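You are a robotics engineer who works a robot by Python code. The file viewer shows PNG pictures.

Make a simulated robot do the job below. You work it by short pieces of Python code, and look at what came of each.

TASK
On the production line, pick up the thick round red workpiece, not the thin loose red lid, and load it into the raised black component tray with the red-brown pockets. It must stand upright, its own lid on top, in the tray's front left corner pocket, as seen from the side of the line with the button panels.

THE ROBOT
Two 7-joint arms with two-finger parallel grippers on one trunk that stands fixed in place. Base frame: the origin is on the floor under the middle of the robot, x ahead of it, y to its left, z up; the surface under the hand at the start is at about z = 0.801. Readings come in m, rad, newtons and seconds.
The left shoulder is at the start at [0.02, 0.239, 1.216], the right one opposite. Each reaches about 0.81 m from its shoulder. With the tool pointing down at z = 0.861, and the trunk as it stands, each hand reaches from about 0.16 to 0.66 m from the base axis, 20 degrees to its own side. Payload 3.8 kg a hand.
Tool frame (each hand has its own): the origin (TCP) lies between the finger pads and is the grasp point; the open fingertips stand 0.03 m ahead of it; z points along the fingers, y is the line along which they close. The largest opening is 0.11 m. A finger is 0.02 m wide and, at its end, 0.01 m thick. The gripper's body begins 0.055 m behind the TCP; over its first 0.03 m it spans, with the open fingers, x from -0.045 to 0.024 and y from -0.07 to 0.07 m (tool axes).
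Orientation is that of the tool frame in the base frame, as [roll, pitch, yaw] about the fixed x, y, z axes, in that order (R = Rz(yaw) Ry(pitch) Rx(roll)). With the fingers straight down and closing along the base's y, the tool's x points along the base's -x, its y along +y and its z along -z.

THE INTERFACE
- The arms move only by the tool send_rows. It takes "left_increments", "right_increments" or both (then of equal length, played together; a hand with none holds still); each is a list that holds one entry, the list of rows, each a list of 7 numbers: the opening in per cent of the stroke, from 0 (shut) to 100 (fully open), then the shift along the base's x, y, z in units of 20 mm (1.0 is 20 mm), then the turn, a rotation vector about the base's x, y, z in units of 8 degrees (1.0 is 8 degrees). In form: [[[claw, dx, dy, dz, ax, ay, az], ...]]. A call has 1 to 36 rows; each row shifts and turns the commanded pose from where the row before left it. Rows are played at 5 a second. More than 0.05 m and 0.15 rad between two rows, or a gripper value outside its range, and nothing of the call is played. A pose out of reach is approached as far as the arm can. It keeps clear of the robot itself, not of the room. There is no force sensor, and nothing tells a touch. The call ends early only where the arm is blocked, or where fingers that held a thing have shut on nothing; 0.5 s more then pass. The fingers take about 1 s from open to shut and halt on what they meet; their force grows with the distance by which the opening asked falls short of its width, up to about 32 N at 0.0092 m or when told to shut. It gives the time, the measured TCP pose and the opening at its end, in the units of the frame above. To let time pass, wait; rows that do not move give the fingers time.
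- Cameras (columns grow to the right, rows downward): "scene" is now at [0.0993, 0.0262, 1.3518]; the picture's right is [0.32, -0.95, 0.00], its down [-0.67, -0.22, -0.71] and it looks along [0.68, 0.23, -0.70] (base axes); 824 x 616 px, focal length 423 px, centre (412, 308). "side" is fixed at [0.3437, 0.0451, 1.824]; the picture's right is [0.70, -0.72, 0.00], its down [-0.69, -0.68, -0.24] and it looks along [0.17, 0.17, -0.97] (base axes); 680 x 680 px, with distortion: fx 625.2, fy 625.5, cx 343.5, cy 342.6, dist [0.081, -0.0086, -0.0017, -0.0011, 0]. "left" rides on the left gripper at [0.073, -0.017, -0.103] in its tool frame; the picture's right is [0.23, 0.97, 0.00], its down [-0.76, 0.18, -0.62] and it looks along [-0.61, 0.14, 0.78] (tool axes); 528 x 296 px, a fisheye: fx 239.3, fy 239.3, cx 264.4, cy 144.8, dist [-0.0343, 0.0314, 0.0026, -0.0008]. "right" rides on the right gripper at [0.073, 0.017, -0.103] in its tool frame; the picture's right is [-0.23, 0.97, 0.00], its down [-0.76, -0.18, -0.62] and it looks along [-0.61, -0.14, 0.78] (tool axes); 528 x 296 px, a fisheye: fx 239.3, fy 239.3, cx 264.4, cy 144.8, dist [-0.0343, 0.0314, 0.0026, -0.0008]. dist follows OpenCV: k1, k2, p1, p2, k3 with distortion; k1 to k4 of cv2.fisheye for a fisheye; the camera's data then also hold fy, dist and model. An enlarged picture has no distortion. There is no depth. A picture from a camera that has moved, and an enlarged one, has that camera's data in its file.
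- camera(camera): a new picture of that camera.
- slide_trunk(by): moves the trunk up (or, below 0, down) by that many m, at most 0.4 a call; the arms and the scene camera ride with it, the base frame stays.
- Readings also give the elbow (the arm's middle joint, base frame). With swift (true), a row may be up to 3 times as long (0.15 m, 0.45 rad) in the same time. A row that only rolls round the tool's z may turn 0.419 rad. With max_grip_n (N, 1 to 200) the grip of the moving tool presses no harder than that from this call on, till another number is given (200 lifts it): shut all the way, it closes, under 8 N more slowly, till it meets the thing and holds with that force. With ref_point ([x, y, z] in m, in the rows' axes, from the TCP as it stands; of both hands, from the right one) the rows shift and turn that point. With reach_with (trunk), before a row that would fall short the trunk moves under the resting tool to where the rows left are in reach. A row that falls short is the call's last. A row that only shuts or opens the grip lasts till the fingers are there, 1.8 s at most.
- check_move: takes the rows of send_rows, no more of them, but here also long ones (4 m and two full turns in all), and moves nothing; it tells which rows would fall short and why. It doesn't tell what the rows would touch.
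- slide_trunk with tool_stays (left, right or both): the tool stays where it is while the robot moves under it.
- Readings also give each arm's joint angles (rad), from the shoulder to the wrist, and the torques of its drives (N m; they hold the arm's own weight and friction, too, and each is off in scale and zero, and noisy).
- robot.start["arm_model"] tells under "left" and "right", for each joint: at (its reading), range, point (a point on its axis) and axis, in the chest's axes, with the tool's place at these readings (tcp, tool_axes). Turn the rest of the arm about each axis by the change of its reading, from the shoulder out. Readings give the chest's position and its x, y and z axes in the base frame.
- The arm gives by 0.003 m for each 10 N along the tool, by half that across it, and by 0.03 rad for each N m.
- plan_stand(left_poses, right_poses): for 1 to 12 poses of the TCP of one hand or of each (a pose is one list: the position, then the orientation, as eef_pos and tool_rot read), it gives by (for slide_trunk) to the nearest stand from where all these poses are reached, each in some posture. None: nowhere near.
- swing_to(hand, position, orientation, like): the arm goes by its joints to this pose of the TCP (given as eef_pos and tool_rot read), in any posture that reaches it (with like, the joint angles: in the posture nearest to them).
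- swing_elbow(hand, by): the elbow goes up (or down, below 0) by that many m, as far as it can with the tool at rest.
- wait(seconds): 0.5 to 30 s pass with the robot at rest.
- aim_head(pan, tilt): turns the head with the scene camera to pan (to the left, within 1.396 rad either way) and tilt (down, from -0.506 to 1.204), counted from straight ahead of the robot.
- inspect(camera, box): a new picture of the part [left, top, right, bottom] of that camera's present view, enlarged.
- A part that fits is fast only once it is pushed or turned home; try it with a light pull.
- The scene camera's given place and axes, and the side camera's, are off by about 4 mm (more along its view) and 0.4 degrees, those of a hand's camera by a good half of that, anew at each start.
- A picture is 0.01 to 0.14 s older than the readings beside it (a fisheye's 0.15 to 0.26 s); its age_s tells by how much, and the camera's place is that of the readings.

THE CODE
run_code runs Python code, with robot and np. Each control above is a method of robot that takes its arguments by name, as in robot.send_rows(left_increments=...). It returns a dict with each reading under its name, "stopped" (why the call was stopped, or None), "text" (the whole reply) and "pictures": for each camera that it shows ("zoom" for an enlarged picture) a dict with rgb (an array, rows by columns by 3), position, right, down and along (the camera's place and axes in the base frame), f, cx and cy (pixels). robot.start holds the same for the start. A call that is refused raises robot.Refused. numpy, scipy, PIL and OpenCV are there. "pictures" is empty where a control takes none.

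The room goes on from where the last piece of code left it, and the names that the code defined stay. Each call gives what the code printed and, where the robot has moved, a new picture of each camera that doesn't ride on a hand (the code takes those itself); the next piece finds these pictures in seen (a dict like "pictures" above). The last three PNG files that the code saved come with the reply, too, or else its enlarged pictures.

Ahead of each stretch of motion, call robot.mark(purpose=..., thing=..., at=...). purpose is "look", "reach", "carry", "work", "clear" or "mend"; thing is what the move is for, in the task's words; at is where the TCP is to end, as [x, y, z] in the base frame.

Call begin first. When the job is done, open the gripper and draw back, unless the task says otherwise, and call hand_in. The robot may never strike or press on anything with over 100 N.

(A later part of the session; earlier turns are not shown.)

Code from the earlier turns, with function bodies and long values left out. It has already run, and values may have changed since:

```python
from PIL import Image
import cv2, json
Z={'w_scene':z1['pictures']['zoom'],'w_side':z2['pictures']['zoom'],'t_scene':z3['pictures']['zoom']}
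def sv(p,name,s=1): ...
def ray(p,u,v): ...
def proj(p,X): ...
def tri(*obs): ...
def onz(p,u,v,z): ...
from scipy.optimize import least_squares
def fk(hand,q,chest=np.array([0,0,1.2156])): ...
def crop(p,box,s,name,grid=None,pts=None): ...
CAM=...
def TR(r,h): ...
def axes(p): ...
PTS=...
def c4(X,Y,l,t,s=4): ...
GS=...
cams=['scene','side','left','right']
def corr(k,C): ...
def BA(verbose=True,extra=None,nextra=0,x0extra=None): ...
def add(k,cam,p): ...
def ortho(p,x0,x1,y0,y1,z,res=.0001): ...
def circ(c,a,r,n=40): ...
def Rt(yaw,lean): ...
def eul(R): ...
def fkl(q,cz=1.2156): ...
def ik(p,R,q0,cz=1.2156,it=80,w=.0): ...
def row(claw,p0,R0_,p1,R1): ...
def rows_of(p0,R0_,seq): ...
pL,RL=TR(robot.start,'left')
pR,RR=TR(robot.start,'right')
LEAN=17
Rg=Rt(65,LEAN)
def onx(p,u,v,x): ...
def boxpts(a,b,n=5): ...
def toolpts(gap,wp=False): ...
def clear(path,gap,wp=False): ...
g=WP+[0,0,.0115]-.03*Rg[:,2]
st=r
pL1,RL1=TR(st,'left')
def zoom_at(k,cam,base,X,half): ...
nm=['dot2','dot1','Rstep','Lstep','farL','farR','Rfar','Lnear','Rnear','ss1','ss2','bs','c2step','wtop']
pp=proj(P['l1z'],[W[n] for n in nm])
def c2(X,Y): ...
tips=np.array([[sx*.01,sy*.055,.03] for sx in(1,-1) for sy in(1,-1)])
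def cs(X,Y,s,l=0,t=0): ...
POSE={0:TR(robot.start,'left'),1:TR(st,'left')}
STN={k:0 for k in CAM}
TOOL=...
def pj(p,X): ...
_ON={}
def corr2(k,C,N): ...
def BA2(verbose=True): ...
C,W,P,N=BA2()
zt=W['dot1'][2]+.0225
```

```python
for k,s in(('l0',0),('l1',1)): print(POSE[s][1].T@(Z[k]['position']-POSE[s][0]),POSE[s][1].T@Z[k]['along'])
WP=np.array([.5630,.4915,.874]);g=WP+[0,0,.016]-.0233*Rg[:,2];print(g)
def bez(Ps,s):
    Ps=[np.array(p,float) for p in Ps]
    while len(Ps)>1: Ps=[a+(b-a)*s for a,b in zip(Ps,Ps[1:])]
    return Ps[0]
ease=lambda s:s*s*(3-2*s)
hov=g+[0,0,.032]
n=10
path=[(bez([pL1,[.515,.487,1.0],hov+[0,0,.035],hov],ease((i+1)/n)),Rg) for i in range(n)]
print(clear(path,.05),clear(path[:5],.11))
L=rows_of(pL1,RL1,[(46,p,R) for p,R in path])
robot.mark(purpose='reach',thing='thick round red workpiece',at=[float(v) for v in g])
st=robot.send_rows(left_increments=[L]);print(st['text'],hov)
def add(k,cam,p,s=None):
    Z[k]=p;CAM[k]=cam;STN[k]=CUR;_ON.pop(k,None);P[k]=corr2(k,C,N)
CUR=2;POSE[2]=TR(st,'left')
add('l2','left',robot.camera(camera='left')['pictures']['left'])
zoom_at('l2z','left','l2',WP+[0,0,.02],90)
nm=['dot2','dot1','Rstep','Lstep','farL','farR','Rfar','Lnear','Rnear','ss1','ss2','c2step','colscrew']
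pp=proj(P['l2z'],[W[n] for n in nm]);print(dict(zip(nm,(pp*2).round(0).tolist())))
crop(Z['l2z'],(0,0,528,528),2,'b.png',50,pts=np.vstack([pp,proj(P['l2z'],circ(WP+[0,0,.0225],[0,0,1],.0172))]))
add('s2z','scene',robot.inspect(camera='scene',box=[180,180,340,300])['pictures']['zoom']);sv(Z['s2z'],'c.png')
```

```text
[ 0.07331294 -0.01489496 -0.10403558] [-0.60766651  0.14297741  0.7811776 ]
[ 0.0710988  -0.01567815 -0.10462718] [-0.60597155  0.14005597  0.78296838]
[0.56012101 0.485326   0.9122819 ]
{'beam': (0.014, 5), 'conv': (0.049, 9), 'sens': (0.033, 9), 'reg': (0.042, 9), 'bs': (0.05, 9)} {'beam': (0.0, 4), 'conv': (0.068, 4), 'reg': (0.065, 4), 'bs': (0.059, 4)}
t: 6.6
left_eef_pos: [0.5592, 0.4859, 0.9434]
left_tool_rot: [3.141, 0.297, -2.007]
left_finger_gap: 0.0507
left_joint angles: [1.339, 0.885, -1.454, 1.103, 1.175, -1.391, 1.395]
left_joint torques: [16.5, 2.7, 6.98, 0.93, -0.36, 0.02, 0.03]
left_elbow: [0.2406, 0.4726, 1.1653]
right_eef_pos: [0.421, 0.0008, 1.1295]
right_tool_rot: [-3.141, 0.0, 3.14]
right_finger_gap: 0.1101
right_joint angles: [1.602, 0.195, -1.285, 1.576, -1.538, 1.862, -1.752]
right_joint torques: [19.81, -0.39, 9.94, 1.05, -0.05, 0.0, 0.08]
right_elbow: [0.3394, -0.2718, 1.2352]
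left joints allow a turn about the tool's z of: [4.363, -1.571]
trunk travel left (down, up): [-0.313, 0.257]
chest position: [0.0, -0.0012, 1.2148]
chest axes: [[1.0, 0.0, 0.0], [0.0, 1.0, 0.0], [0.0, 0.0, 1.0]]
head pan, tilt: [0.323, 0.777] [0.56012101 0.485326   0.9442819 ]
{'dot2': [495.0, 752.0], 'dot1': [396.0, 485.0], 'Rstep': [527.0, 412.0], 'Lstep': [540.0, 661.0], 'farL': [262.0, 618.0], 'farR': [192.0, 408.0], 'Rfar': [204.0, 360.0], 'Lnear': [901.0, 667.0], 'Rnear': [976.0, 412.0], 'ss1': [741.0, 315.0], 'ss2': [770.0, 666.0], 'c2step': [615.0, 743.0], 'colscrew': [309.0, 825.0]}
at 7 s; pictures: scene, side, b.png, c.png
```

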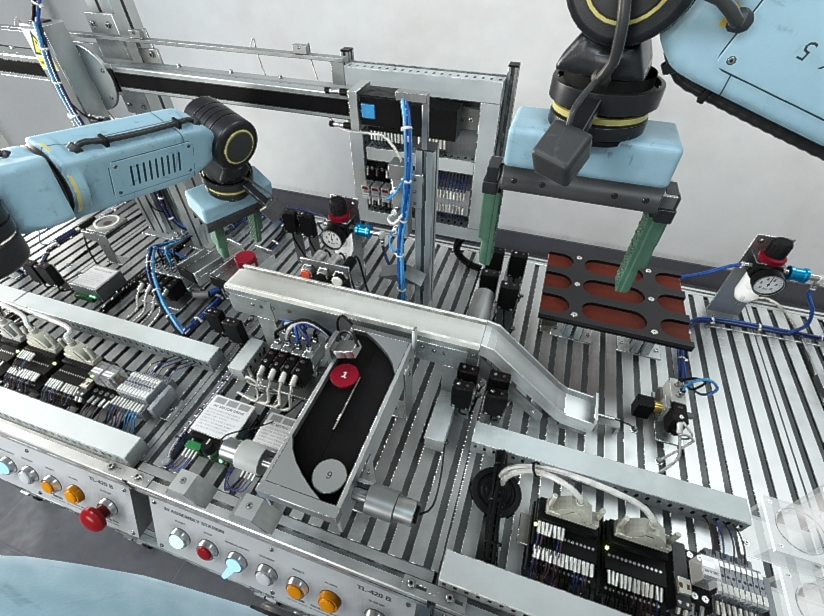

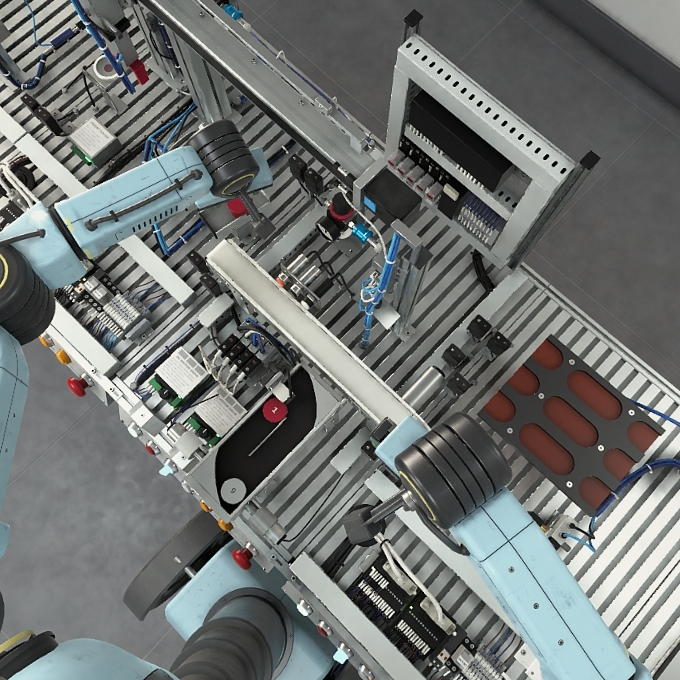

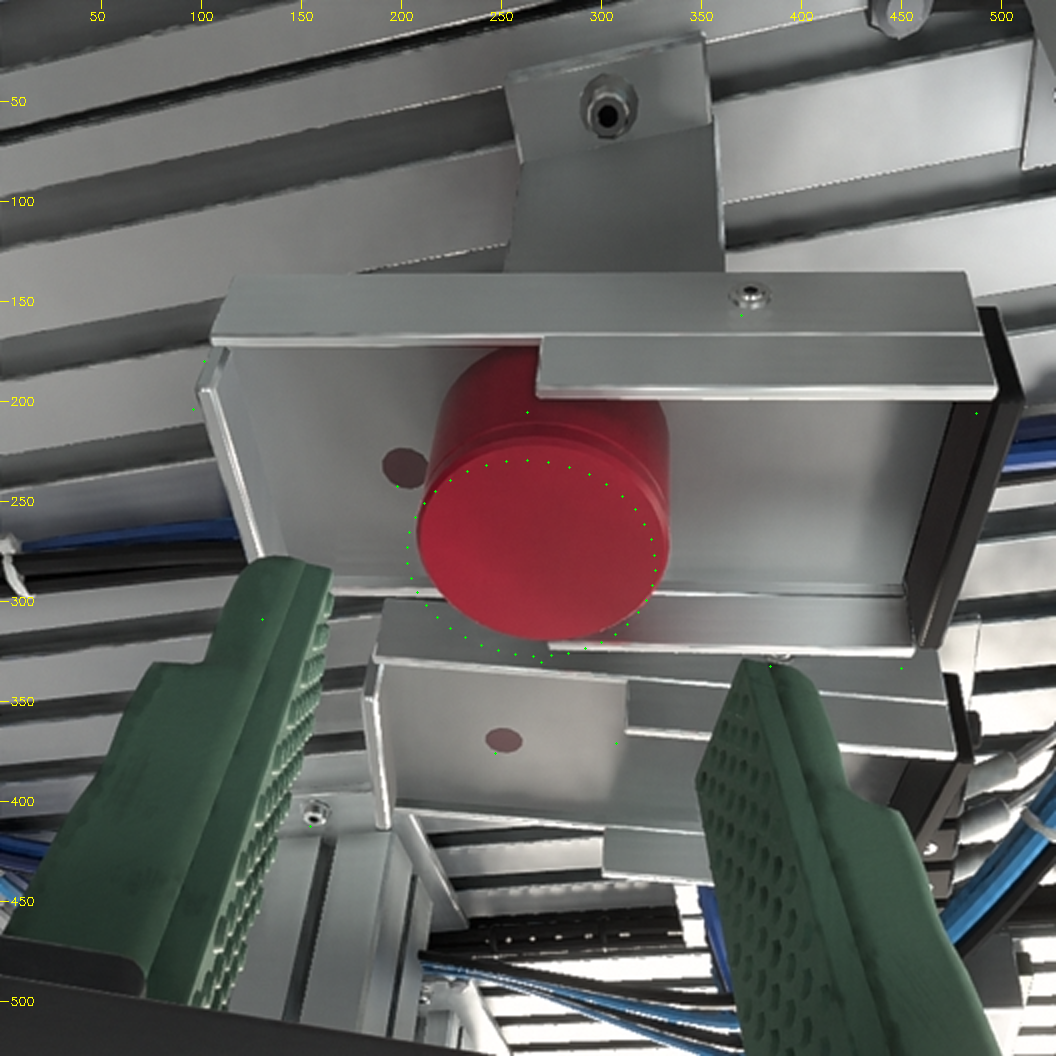

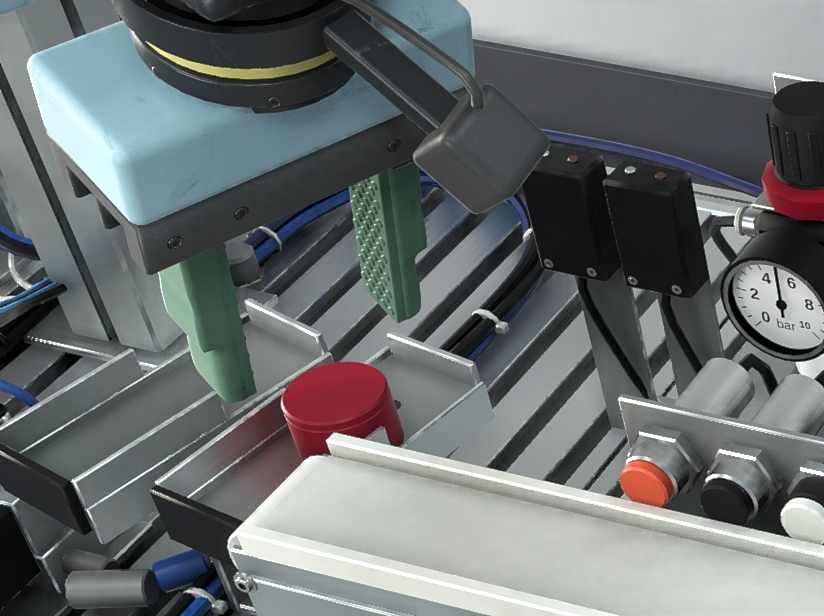

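```python
print(POSE[2][1].T@(Z['l2']['position']-POSE[2][0]),Z['s2z']['position'],Z['lf1_scene']['position'])
for n,xy in dict(dot2=(504,740),dot1=(405,468),Rstep=(538,394),Lstep=(551,646),farR=(206,391),Rfar=(213,342),Lnear=(912,652),Rnear=(994,396),ss1=(750,294),c2step=(628,731),colscrew=(314,815),bs=(608,117)).items(): PTS[n]['l2z']=c2(*xy)
for n,xy in dict(Rstep=(383,427),farL=(391,335),farR=(475,364),Rfar=(484,383),Lnear=(155,480),c2step=(190,351)).items():
    if n!='c2step': PTS[n]['s2z']=xy
TOOL+=[(('s',2),'s2z',(174,243)),(('s',1),'s2z',(241,213)),(('s',-1),'s2z',(394,145))]
HE_R=np.stack([POSE[0][1].T@Z['l0'][a] for a in('right','down','along')],1)+np.stack([POSE[1][1].T@Z['l1'][a] for a in('right','down','along')],1)+np.stack([POSE[2][1].T@Z['l2'][a] for a in('right','down','along')],1)
U,_,Vt=np.linalg.svd(HE_R);HE_R=U@Vt;HE_t=np.array([.073,-.017,-.103])
def tpose(s,N):
    t,R=POSE[s];n=N.get(('left',s),np.zeros(6));return t+n[:3],cv2.Rodrigues(np.array(n[3:]))[0]@R
def corr2(k,C,N):
    p=dict(Z[k]);c=C[CAM[k]]
    if CAM[k]=='left':
        t,R=tpose(STN[k],N);A=R@HE_R
        p['position']=t+R@HE_t+A@c[:3];p['right'],p['down'],p['along']=(A@cv2.Rodrigues(np.array(c[3:]))[0]).T
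        return p
    if k not in _ON:
        U,_,Vt=np.linalg.svd(axes(p));_ON[k]=U@Vt
    A=_ON[k];A2=A@cv2.Rodrigues(np.array(c[3:]))[0];pos=p['position']+A@c[:3]
    key=(CAM[k],STN.get(k,-1))
    if key in N:
        n=N[key];pos=pos+n[:3];A2=cv2.Rodrigues(np.array(n[3:]))[0]@A2
    p['position']=pos;p['right'],p['down'],p['along']=A2.T
    return p
def BA2(verbose=True,show_names=('dot1','dot2','Rstep','Lstep','tFL','tML','tFR')):
    names=[n for n in PTS if len(PTS[n])>1]
    used=sorted({k for n in names for k in PTS[n]}|{k for _,k,_ in TOOL})
    keys=sorted({(CAM[k],STN[k]) for k in used if CAM[k]!='side'})
    X0=np.array([tri(*[(P[k],*uv) for k,uv in PTS[n].items()])[0] for n in names]);nx=3*len(names)
    def unpack(x):
        return {c:x[6*i:6*i+6] for i,c in enumerate(cams)},x[24:31],x[31:31+nx].reshape(-1,3),dict(zip(keys,x[31+nx:].reshape(-1,6)))
    def res(x,show=False):
        C,g,X,N=unpack(x);P={k:corr2(k,C,N) for k in used};r=[]
        for c in cams:
            s=1 if c in('scene','side') else .55
            r+=list(C[c][:3]/(np.array([.003,.003,.005])*s))+list(C[c][3:]/(np.radians(.35)*s))
        for kk,n in N.items(): r+=list(n[:3]/(.0007 if kk[0]!='right' else .0012))+list(n[3:]/.002)
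        for n,Xi in zip(names,X):
            for k,uv in PTS[n].items():
                d=pj(P[k],Xi)-uv;r+=list(d/.8)
                if show and np.abs(d).max()>1.5: print('  res',n,k,d.round(1))
        for w,k,uv in TOOL:
            t,R=tpose(STN[k],N)
            loc=[g[0],np.sign(w[1])*g[abs(w[1])],g[3]] if w[0]=='s' else [w[1]*g[4],w[2]*g[5],g[6]]
            d=pj(P[k],t+R@np.array(loc))-uv;r+=list(d/1.2)
            if show and np.abs(d).max()>1.5: print('  tool',w,k,d.round(1))
        r.append((g[5]-.0553)/.0005)
        return np.array(r)
    x0=np.r_[np.concatenate([C[c] for c in cams]),[.0233,.025,.046,-.0655,.0095,.0555,.028],X0.ravel(),np.zeros(6*len(keys))]
    s=least_squares(res,x0,x_scale=.001,loss='soft_l1',f_scale=2,max_nfev=25)
    C_,g,X,N_=unpack(s.x);res(s.x,verbose)
    sd=np.sqrt(np.diag(np.linalg.inv(s.jac.T@s.jac)))[31:31+nx].reshape(-1,3)
    if verbose:
        for c in cams: print(c,(C_[c][:3]*1000).round(1),np.degrees(C_[c][3:]).round(2))
        print(g.round(4));print({k:(v*1000).round(1).tolist() for k,v in N_.items()})
        for n,Xi,si in zip(names,X,sd):
            if n in show_names: print(n,Xi.round(4),(si*1000).round(1))
    return C_,dict(zip(names,X)),{k:corr2(k,C_,N_) for k in CAM},N_
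C,W,P,N=BA2()
zt=W['dot1'][2]+.0225
Image.fromarray(np.hstack([ortho(P[k],.54,.59,.47,.52,zt,.000125) for k in('w_scene','w_side','l1z','l2z')])).save('a.png');print(zt)
```

```text
[ 0.07200889 -0.01598898 -0.10560626] [0.0993 0.0262 1.3508] [0.0993 0.0262 1.3514]
  res farR l2z [-1.8 -0.4]
  res Lnear s2z [1.1 3. ]
  res colscrew l0z [-0.2  1.8]
scene [-0.4  1.5  1.4] [-0.2  -0.15 -0.  ]
side [ 1.  -1.6  1.2] [ 0.06 -0.    0.51]
left [ 1.7 -0.6  1.9] [-0.2  -0.   -0.18]
right [-0.4  0.8 -2.7] [-0.06  0.04 -0.12]
[ 0.0231  0.0253  0.046  -0.0643  0.0095  0.0559  0.0296]
{('left', 0): [0.0, -0.0, -0.3, -1.1, -0.1, -0.6], ('left', 1): [-0.5, 0.2, -0.7, -0.3, 2.7, 0.9], ('left', 2): [0.4, -0.1, 1.0, 2.1, -1.9, -0.6], ('right', 0): [-0.0, -0.2, 0.7, -0.3, -0.3, 0.7], ('scene', 0): [-0.1, -0.3, 0.2, 1.0, 1.0, -1.2], ('scene', 1): [-0.2, 0.4, -0.4, -0.1, 0.2, 0.1], ('scene', 2): [0.3, -0.1, 0.1, -0.8, -0.8, 1.3]}
dot2 [0.5851 0.5547 0.8714] [0.7 0.9 2. ]
Rstep [0.559  0.4721 0.8865] [0.6 0.7 2. ]
Lstep [0.5667 0.5167 0.8863] [0.7 0.8 2. ]
tFL [ 0.5808 -0.0597  0.9092] [1.2 1.5 2.1]
tML [ 0.6512 -0.0596  0.9088] [1.4 1.5 2.1]
tFR [ 0.5811 -0.1674  0.9087] [1.4 1.8 2.1]
dot1 [0.585  0.4905 0.8714] [0.8 1.1 2.4]
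0.8939454038846761
at 7 s; pictures: a.png
```

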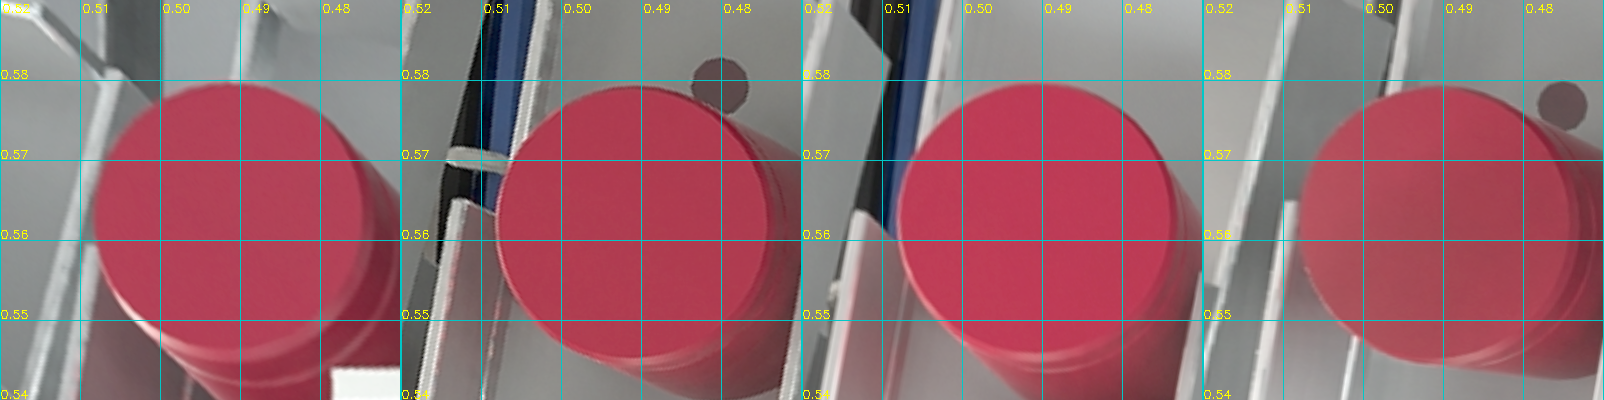

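```python
WP=np.array([.5621,.4908,.8714]);g=WP+[0,0,.016]-.0249*Rg[:,2]
t2,R2=tpose(2,N);print(g,g-t2)
n=5
seq=[(46,t2+(g-t2)*ease((i+1)/n),Rg) for i in range(n)]+[(0,g,Rg)]
L=rows_of(t2,Rg,seq)
robot.mark(purpose='reach',thing='thick round red workpiece',at=[float(v) for v in g])
st=robot.send_rows(left_increments=[L],max_grip_n=20);print(st['text'])
CUR=3;POSE[3]=TR(st,'left')
add('l3','left',robot.camera(camera='left')['pictures']['left'])
zoom_at('l3z','left','l3',WP+[0,0,.02],90)
pp=proj(P['l3z'],[W[n] for n in nm]);print(dict(zip(nm,(pp*2).round(0).tolist())))
crop(Z['l3z'],(0,0,528,528),2,'b.png',50,pts=np.vstack([pp,proj(P['l3z'],circ(WP+[0,0,.0225],[0,0,1],.0172))]))
add('s3z','scene',robot.inspect(camera='scene',box=[180,190,340,310])['pictures']['zoom']);sv(Z['s3z'],'c.png')
```

```text
[0.55902332 0.48420203 0.91121199] [-0.00061065 -0.00160973 -0.0331638 ]
t: 8.8
left_eef_pos: [0.5587, 0.4833, 0.9116]
left_tool_rot: [3.139, 0.294, -2.008]
left_finger_gap: 0.0343
left_joint angles: [1.278, 0.86, -1.452, 1.066, 1.157, -1.33, 1.403]
left_joint torques: [16.37, 2.78, 6.41, 0.54, -0.29, -0.01, -0.03]
left_elbow: [0.2439, 0.4626, 1.1501]
right_eef_pos: [0.421, 0.0008, 1.1294]
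right_tool_rot: [-3.141, 0.0, 3.14]
right_finger_gap: 0.1101
right_joint angles: [1.602, 0.195, -1.285, 1.576, -1.538, 1.862, -1.752]
right_joint torques: [19.71, -0.12, 10.4, 1.05, 0.0, 0.02, 0.02]
right_elbow: [0.3394, -0.2718, 1.2352]
left joints allow a turn about the tool's z of: [4.363, -1.571]
trunk travel left (down, up): [-0.313, 0.257]
chest position: [0.0, -0.0012, 1.2148]
chest axes: [[1.0, 0.0, 0.0], [0.0, 1.0, 0.0], [0.0, 0.0, 1.0]]
head pan, tilt: [0.323, 0.777]
{'dot2': [501.0, 735.0], 'dot1': [382.0, 468.0], 'Rstep': [532.0, 415.0], 'Lstep': [552.0, 665.0], 'farL': [229.0, 610.0], 'farR': [139.0, 400.0], 'Rfar': [152.0, 341.0], 'Lnear': [971.0, 676.0], 'Rnear': [1072.0, 423.0], 'ss1': [782.0, 287.0], 'ss2': [816.0, 648.0], 'c2step': [640.0, 745.0], 'colscrew': [301.0, 760.0]}
at 9 s; pictures: scene, side, b.png, c.png
```

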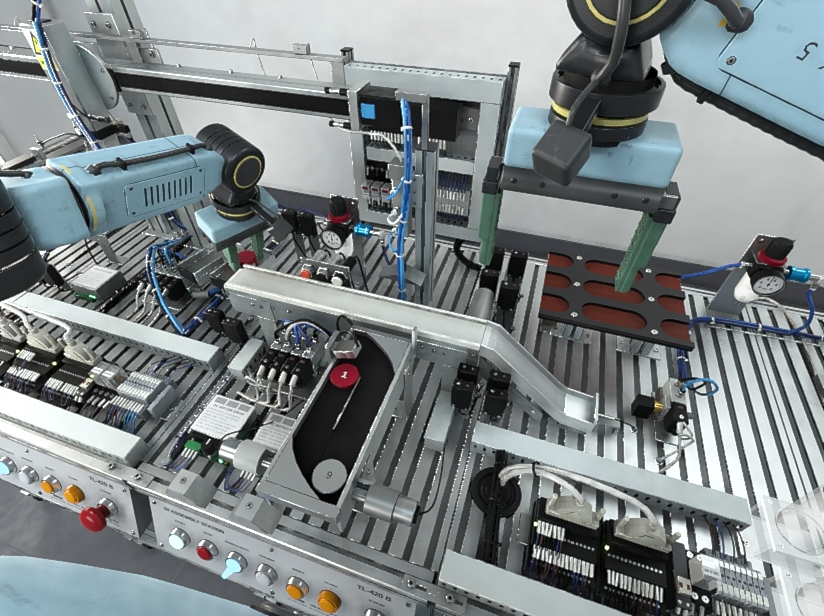

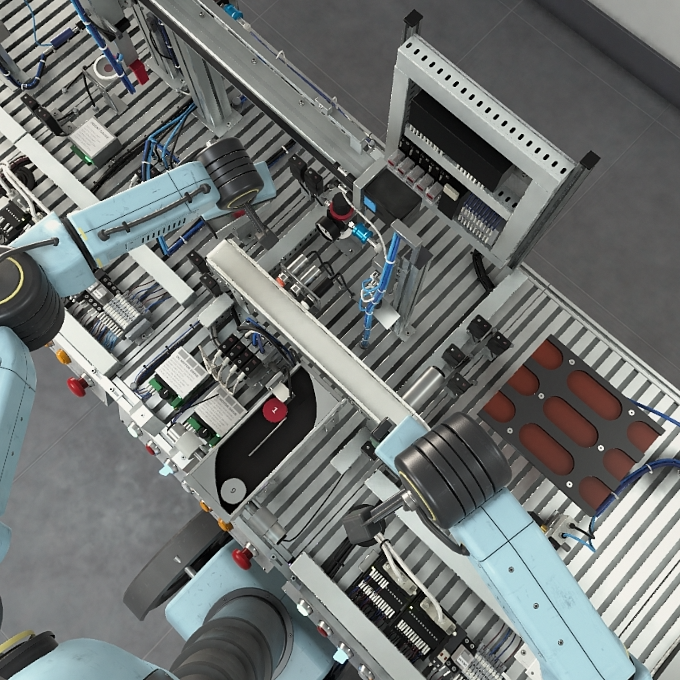

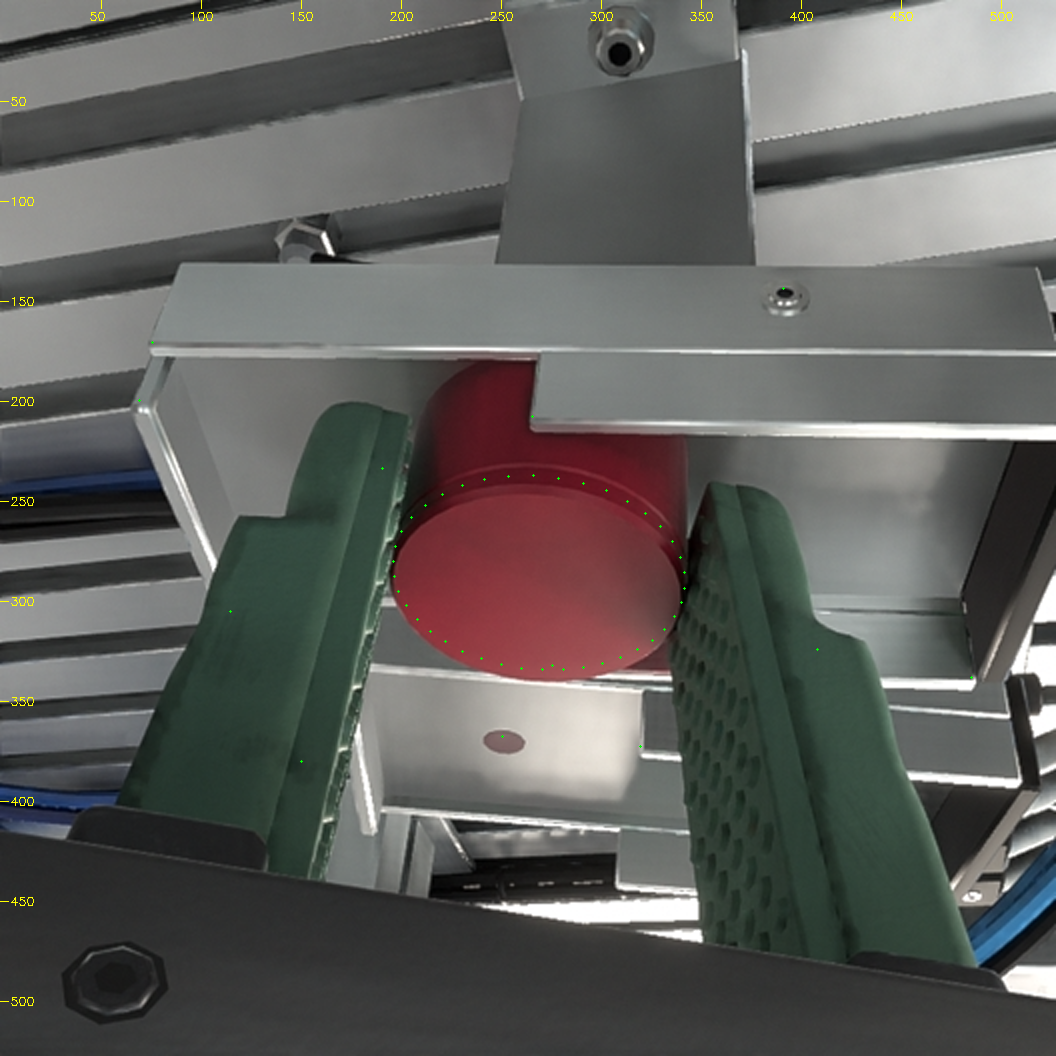

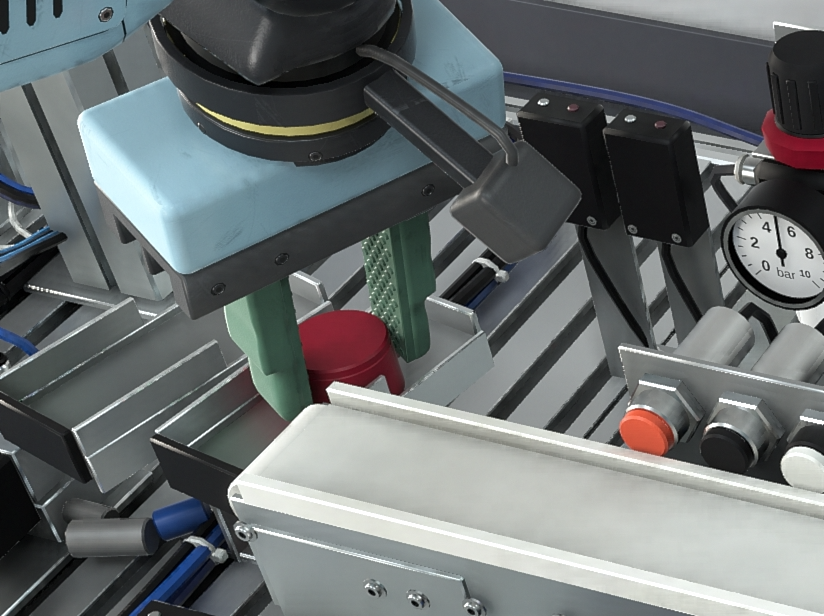

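```python
for n,xy in dict(dot2=(504,741),Rstep=(533,427),farR=(142,409),Rfar=(153,351),Lnear=(973,685),ss1=(785,296),c2step=(643,753),bs=(619,54)).items(): PTS[n]['l3z']=c2(*xy)
for n,xy in dict(Rstep=(383,375),farR=(475,312),Rfar=(484,332)).items(): PTS[n]['s3z']=xy
PTS['Lnear'].pop('s2z')
TOOL+=[(('s',2),'s3z',(218,289)),(('s',1),'s3z',(282,258)),(('s',-1),'s3z',(429,190)),(('s',-1),'l3z',c2(114,981))]
C,W,P,N=BA2()
add('r3','right',robot.camera(camera='right')['pictures']['right'])
add('tube_r','right',robot.inspect(camera='right',box=[40,10,150,120])['pictures']['zoom'])
add('tube_s','scene',robot.inspect(camera='scene',box=[664,470,824,616])['pictures']['zoom'])
for z in(.81,.85,.9,1.0,1.05): print(z,[onz(P['r0'],u,v,z) for u,v in((58,46),(76,85),(90,28),(104,64))],onz(P['scene0'],800,525,z))
zt=W['dot1'][2]+.0225
Image.fromarray(np.hstack([ortho(P[k],.54,.59,.47,.52,zt,.000125) for k in('l2z','l3z','s3z')])).save('a.png');print(zt)
sv(Z['tube_r'],'b.png',1.5);sv(Z['tube_s'],'c.png')
```

```text
res farR l2z [-1.6 -0.4]
  res colscrew l0z [-0.1  1.8]
scene [-0.5  1.3  1.8] [-0.18 -0.19  0.06]
side [ 0.8 -1.7  1.7] [ 0.08 -0.01  0.48]
left [ 1.7 -0.5  1.7] [-0.22 -0.   -0.2 ]
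right [-0.2  1.  -2.8] [-0.07  0.07 -0.13]
[ 0.0231  0.0253  0.0459 -0.0646  0.0095  0.0558  0.0292]
{('left', 0): [0.0, 0.0, -0.3, -0.7, -0.2, -0.5], ('left', 1): [-0.5, 0.2, -0.5, -0.0, 2.8, 1.3], ('left', 2): [0.4, 0.0, 1.5, 1.9, -1.2, -0.2], ('left', 3): [0.0, -0.3, -0.5, -0.1, -0.8, -1.0], ('right', 0): [0.1, -0.1, 0.7, -0.3, -0.4, 0.9], ('scene', 0): [-0.1, -0.3, 0.2, -0.0, 0.3, -0.4], ('scene', 1): [-0.2, 0.4, -0.4, -0.4, 0.2, 0.2], ('scene', 2): [0.2, -0.0, 0.2, 0.7, 0.4, -0.2], ('scene', 3): [0.1, -0.0, -0.1, 0.0, -0.4, 0.6]}
dot2 [0.5849 0.5546 0.8723] [0.6 0.8 1.8]
Rstep [0.5588 0.4722 0.8876] [0.5 0.6 1.8]
Lstep [0.5665 0.5167 0.8873] [0.5 0.7 1.8]
tFL [ 0.5809 -0.0591  0.9099] [1.2 1.3 1.9]
tML [ 0.6511 -0.0589  0.9095] [1.3 1.4 2. ]
tFR [ 0.5812 -0.1666  0.9094] [1.3 1.6 2. ]
dot1 [0.5848 0.4905 0.8724] [0.7 1.  2.2]
0.81 [array([ 0.293 , -0.4487,  0.81  ]), array([ 0.3988, -0.454 ,  0.81  ]), array([ 0.3002, -0.3355,  0.81  ]), array([ 0.386, -0.341,  0.81 ])] [ 0.4128 -0.3543  0.81  ]
0.85 [array([ 0.2981, -0.4046,  0.85  ]), array([ 0.3939, -0.4094,  0.85  ]), array([ 0.3047, -0.3021,  0.85  ]), array([ 0.3823, -0.307 ,  0.85  ])] [ 0.3896 -0.3261  0.85  ]
0.9 [array([ 0.3045, -0.3495,  0.9   ]), array([ 0.3879, -0.3536,  0.9   ]), array([ 0.3102, -0.2603,  0.9   ]), array([ 0.3778, -0.2646,  0.9   ])] [ 0.3606 -0.2908  0.9   ]
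1.0 [array([ 0.3174, -0.2392,  1.    ]), array([ 0.3757, -0.2421,  1.    ]), array([ 0.3214, -0.1768,  1.    ]), array([ 0.3687, -0.1797,  1.    ])] [ 0.3025 -0.2203  1.    ]
1.05 [array([ 0.3238, -0.1841,  1.05  ]), array([ 0.3697, -0.1863,  1.05  ]), array([ 0.3269, -0.135 ,  1.05  ]), array([ 0.3641, -0.1373,  1.05  ])] [ 0.2735 -0.185   1.05  ]
0.8949086456093474
at 9 s; pictures: a.png, b.png, c.png
```

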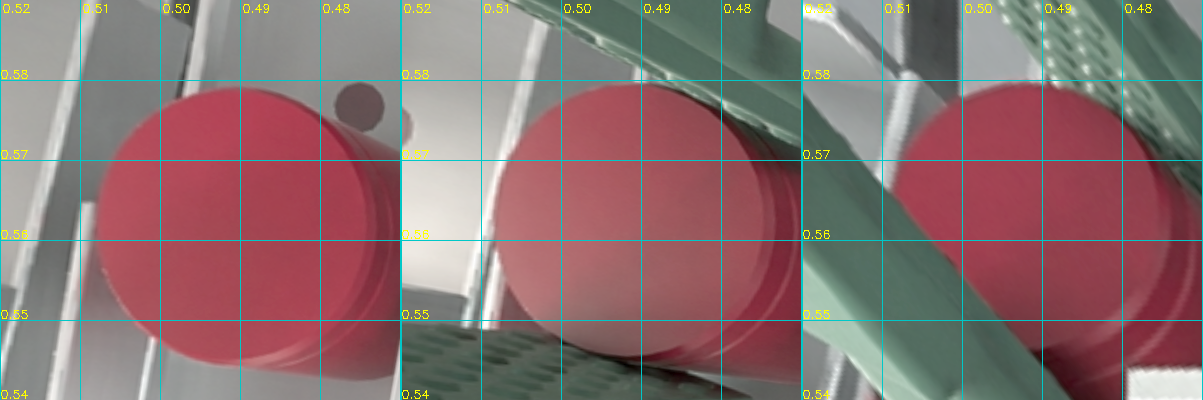

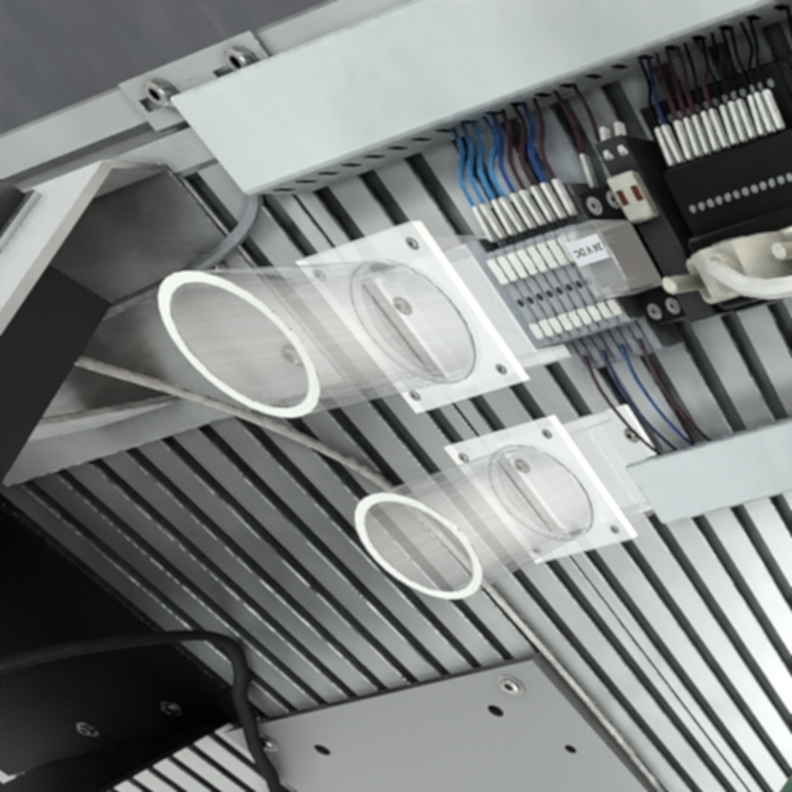

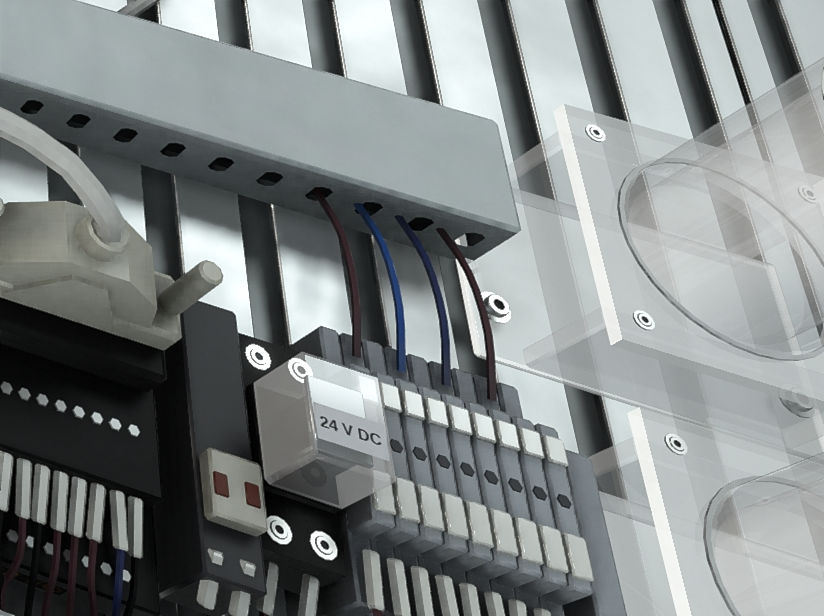

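```python
from scipy.interpolate import CubicSpline
t3,R3=tpose(3,N)
WB=np.array([.5622,.4911,.8724]);wb_tool=R3.T@(WB-t3);wup_tool=R3.T@np.array([0,0,1.]);print(wb_tool,wup_tool)
Rp=Rt(0,LEAN)
POCK=np.array([W['tFL'][0]+.0158,W['tFL'][1]+.029,.9035]);print(POCK)
pl=POCK-Rp@wb_tool;hv=pl+[0,0,.02];print(pl)
wps=np.array([g,g+[0,0,.033],[.541,.479,.987],[.49,.44,1.03],[.445,.32,1.045],[.433,.19,1.045],[.46,.06,1.04],[.55,-.018,1.017],hv+[-.005,0,.022],hv])
d=np.r_[0,np.cumsum(np.linalg.norm(np.diff(wps,axis=0),axis=1))]
sp=CubicSpline(d,wps,bc_type=((1,[0,0,1.]),(1,[0,0,-1.])))
n=30
v=np.minimum(1,np.minimum((np.arange(n)+.7)/7,(n-np.arange(n)-.3)/7));s=np.cumsum(v)/v.sum()*d[-1]
yaw=65*(1-ease(np.clip((s-.09)/(.50-.09),0,1)))
path=[(sp(si),Rt(y,LEAN)) for si,y in zip(s,yaw)]
for (p,_),y in zip(path,yaw): print(p.round(4),round(y))
print(clear(path,.035,True))
L=rows_of(g,Rg,[(0,p,R) for p,R in path])
pRn=np.array([.44,-.30,pR[2]])
Rr=rows_of(pR,RR,[(100,pR+(pRn-pR)*ease(min(1,(i+1)/17)),RR) for i in range(n)])
print(np.linalg.norm(np.array(L)[:,1:4],axis=1).max()*.02,np.linalg.norm(np.array(L)[:,4:],axis=1).max()*np.radians(8))
print(robot.check_move(left_increments=[L],right_increments=[Rr])['text'])
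```

```text
[0.00278632 0.00023401 0.03963592] [-0.28996942  0.00173673 -0.95703434]
[ 0.59669232 -0.03005323  0.9035    ]
[ 0.58776848 -0.03028725  0.94221866]
[0.5591 0.4842 0.9144] 65
[0.5593 0.4842 0.9221] 65
[0.5596 0.4843 0.9343] 65
[0.5579 0.484  0.9509] 65
[0.5507 0.4824 0.9711] 65
[0.5367 0.477  0.9926] 65
[0.5164 0.4648 1.0123] 64
[0.495  0.4458 1.0271] 61
[0.4773 0.4215 1.0366] 57
[0.464  0.3933 1.0419] 51
[0.4542 0.3625 1.0442] 44
[0.447  0.3305 1.0449] 37
[0.4414 0.2987 1.0452] 30
[0.4373 0.2673 1.0454] 22
[0.4345 0.236  1.0454] 15
[0.4331 0.2044 1.0452] 9
[0.4333 0.1723 1.0446] 5
[0.4355 0.1399 1.0436] 1
[0.441  0.1082 1.0423] 0
[0.4508 0.0781 1.0409] 0
[0.4661 0.0506 1.0395] 0
[0.4869 0.0263 1.0374] 0
[0.5113 0.0055 1.0327] 0
[ 0.5364 -0.0108  1.024 ] 0
[ 0.5577 -0.0216  1.0121] 0
[ 0.5734 -0.0279  0.9984] 0
[ 0.5825 -0.0303  0.9847] 0
[ 0.5866 -0.0304  0.9731] 0
[ 0.5877 -0.0303  0.9654] 0
[ 0.5878 -0.0303  0.9622] 0
{'beam': (0.01, 5), 'conv': (0.024, 0), 'sens': (0.005, 0), 'hose': (0.042, 13), 'hose2': (0.065, 13), 'reg': (0.035, 0), 'bs': (0.054, 0), 'feeder': (0.028, 17), 'tsens': (0.019, 29)}
0.032770218778924026 0.13117610305821445
every row is in reach
at 9 s; pictures: scene, side
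```

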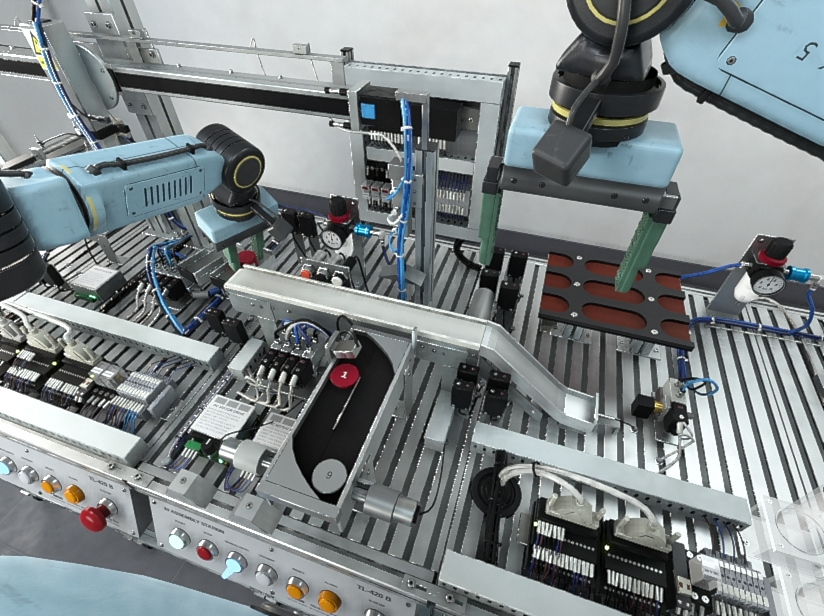

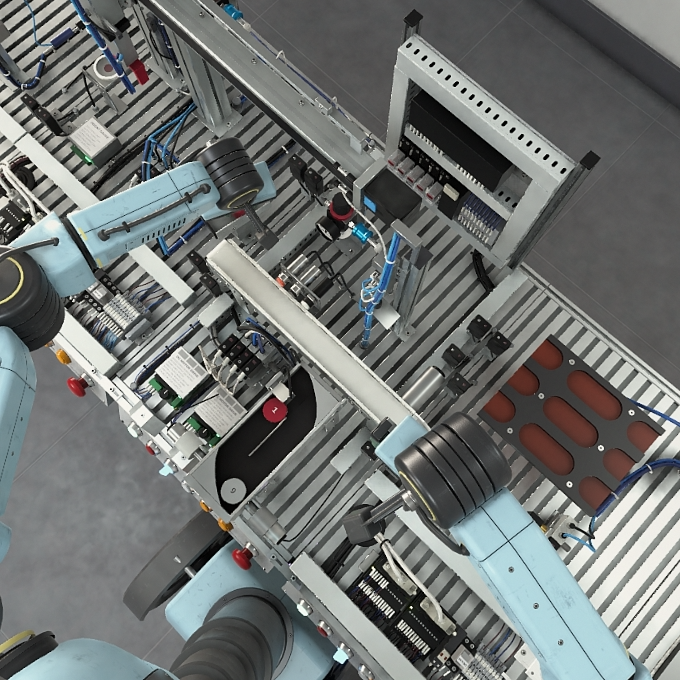

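```python
wps[1]=g+[0,0,.03];wps[2]=[.536,.479,.982];wps[3]=[.487,.44,1.028]
d=np.r_[0,np.cumsum(np.linalg.norm(np.diff(wps,axis=0),axis=1))]
sp=CubicSpline(d,wps,bc_type=((1,[0,0,1.]),(1,[0,0,-1.])))
s=np.cumsum(v)/v.sum()*d[-1];yaw=65*(1-ease(np.clip((s-.09)/(.50-.09),0,1)))
path=[(sp(si),Rt(y,LEAN)) for si,y in zip(s,yaw)]
cl=clear(path,.035,True);print(cl);assert cl['beam'][0]>.012 and cl['conv'][0]>.015
L=rows_of(g,Rg,[(0,p,R) for p,R in path])
robot.mark(purpose='carry',thing="thick round red workpiece to the tray's front left corner pocket",at=[float(x) for x in pl])
st=robot.send_rows(left_increments=[L],right_increments=[Rr]);print(st['text'],st['stopped'],hv)
CUR=4;POSE[4]=TR(st,'left')
add('l4','left',robot.camera(camera='left')['pictures']['left'])
u,v_=proj(P['l3'],WP+[0,0,.02])[0]
zoom_at('l4z','left','l4',POCK+[0,0,.03],90)
add('r4','right',robot.camera(camera='right')['pictures']['right'])
zoom_at('r4z','right','r4',POCK+[0,0,.02],30)
add('s4z','scene',robot.inspect(camera='scene',box=[510,240,670,360])['pictures']['zoom'])
crop(Z['l4z'],(0,0,528,528),2,'a.png',50);crop(Z['r4z'],(0,0,528,528),2,'b.png',50);crop(Z['s4z'],(0,0,824,616),1.5,'c.png',50)
```

```text
{'beam': (0.017, 5), 'conv': (0.024, 0), 'sens': (0.005, 0), 'hose': (0.042, 13), 'hose2': (0.065, 13), 'reg': (0.035, 0), 'bs': (0.054, 0), 'feeder': (0.028, 17), 'tsens': (0.019, 29)}
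t: 15.1
left_eef_pos: [0.586, -0.0303, 0.9635]
left_tool_rot: [-3.137, 0.294, 3.14]
left_finger_gap: 0.0341
left_joint angles: [1.401, -0.042, -1.508, 0.911, 1.154, -1.349, 0.983]
left_joint torques: [19.62, -1.12, 5.77, 1.49, -0.29, 0.18, 0.09]
left_elbow: [0.3368, 0.1958, 1.1657]
right_eef_pos: [0.4411, -0.2988, 1.129]
right_tool_rot: [-3.141, 0.0, 3.14]
right_finger_gap: 0.1101
right_joint angles: [1.7, 0.979, -1.426, 1.777, -1.445, 1.801, -2.325]
right_joint torques: [15.9, -1.22, 10.91, 0.21, 0.02, 0.03, 0.06]
right_elbow: [0.2243, -0.4895, 1.2467]
left joints allow a turn about the tool's z of: [4.014, -2.094]
right joints allow a turn about the tool's z of: [5.236, -0.698]
trunk travel left (down, up): [-0.313, 0.257]
chest position: [0.0002, 0.0006, 1.2167]
chest axes: [[1.0, 0.0, -0.0001], [0.0, 1.0, 0.0], [0.0001, 0.0, 1.0]]
head pan, tilt: [0.323, 0.777] None [ 0.58776848 -0.03028725  0.96221866]
at 15 s; pictures: scene, side, a.png, b.png, c.png
```

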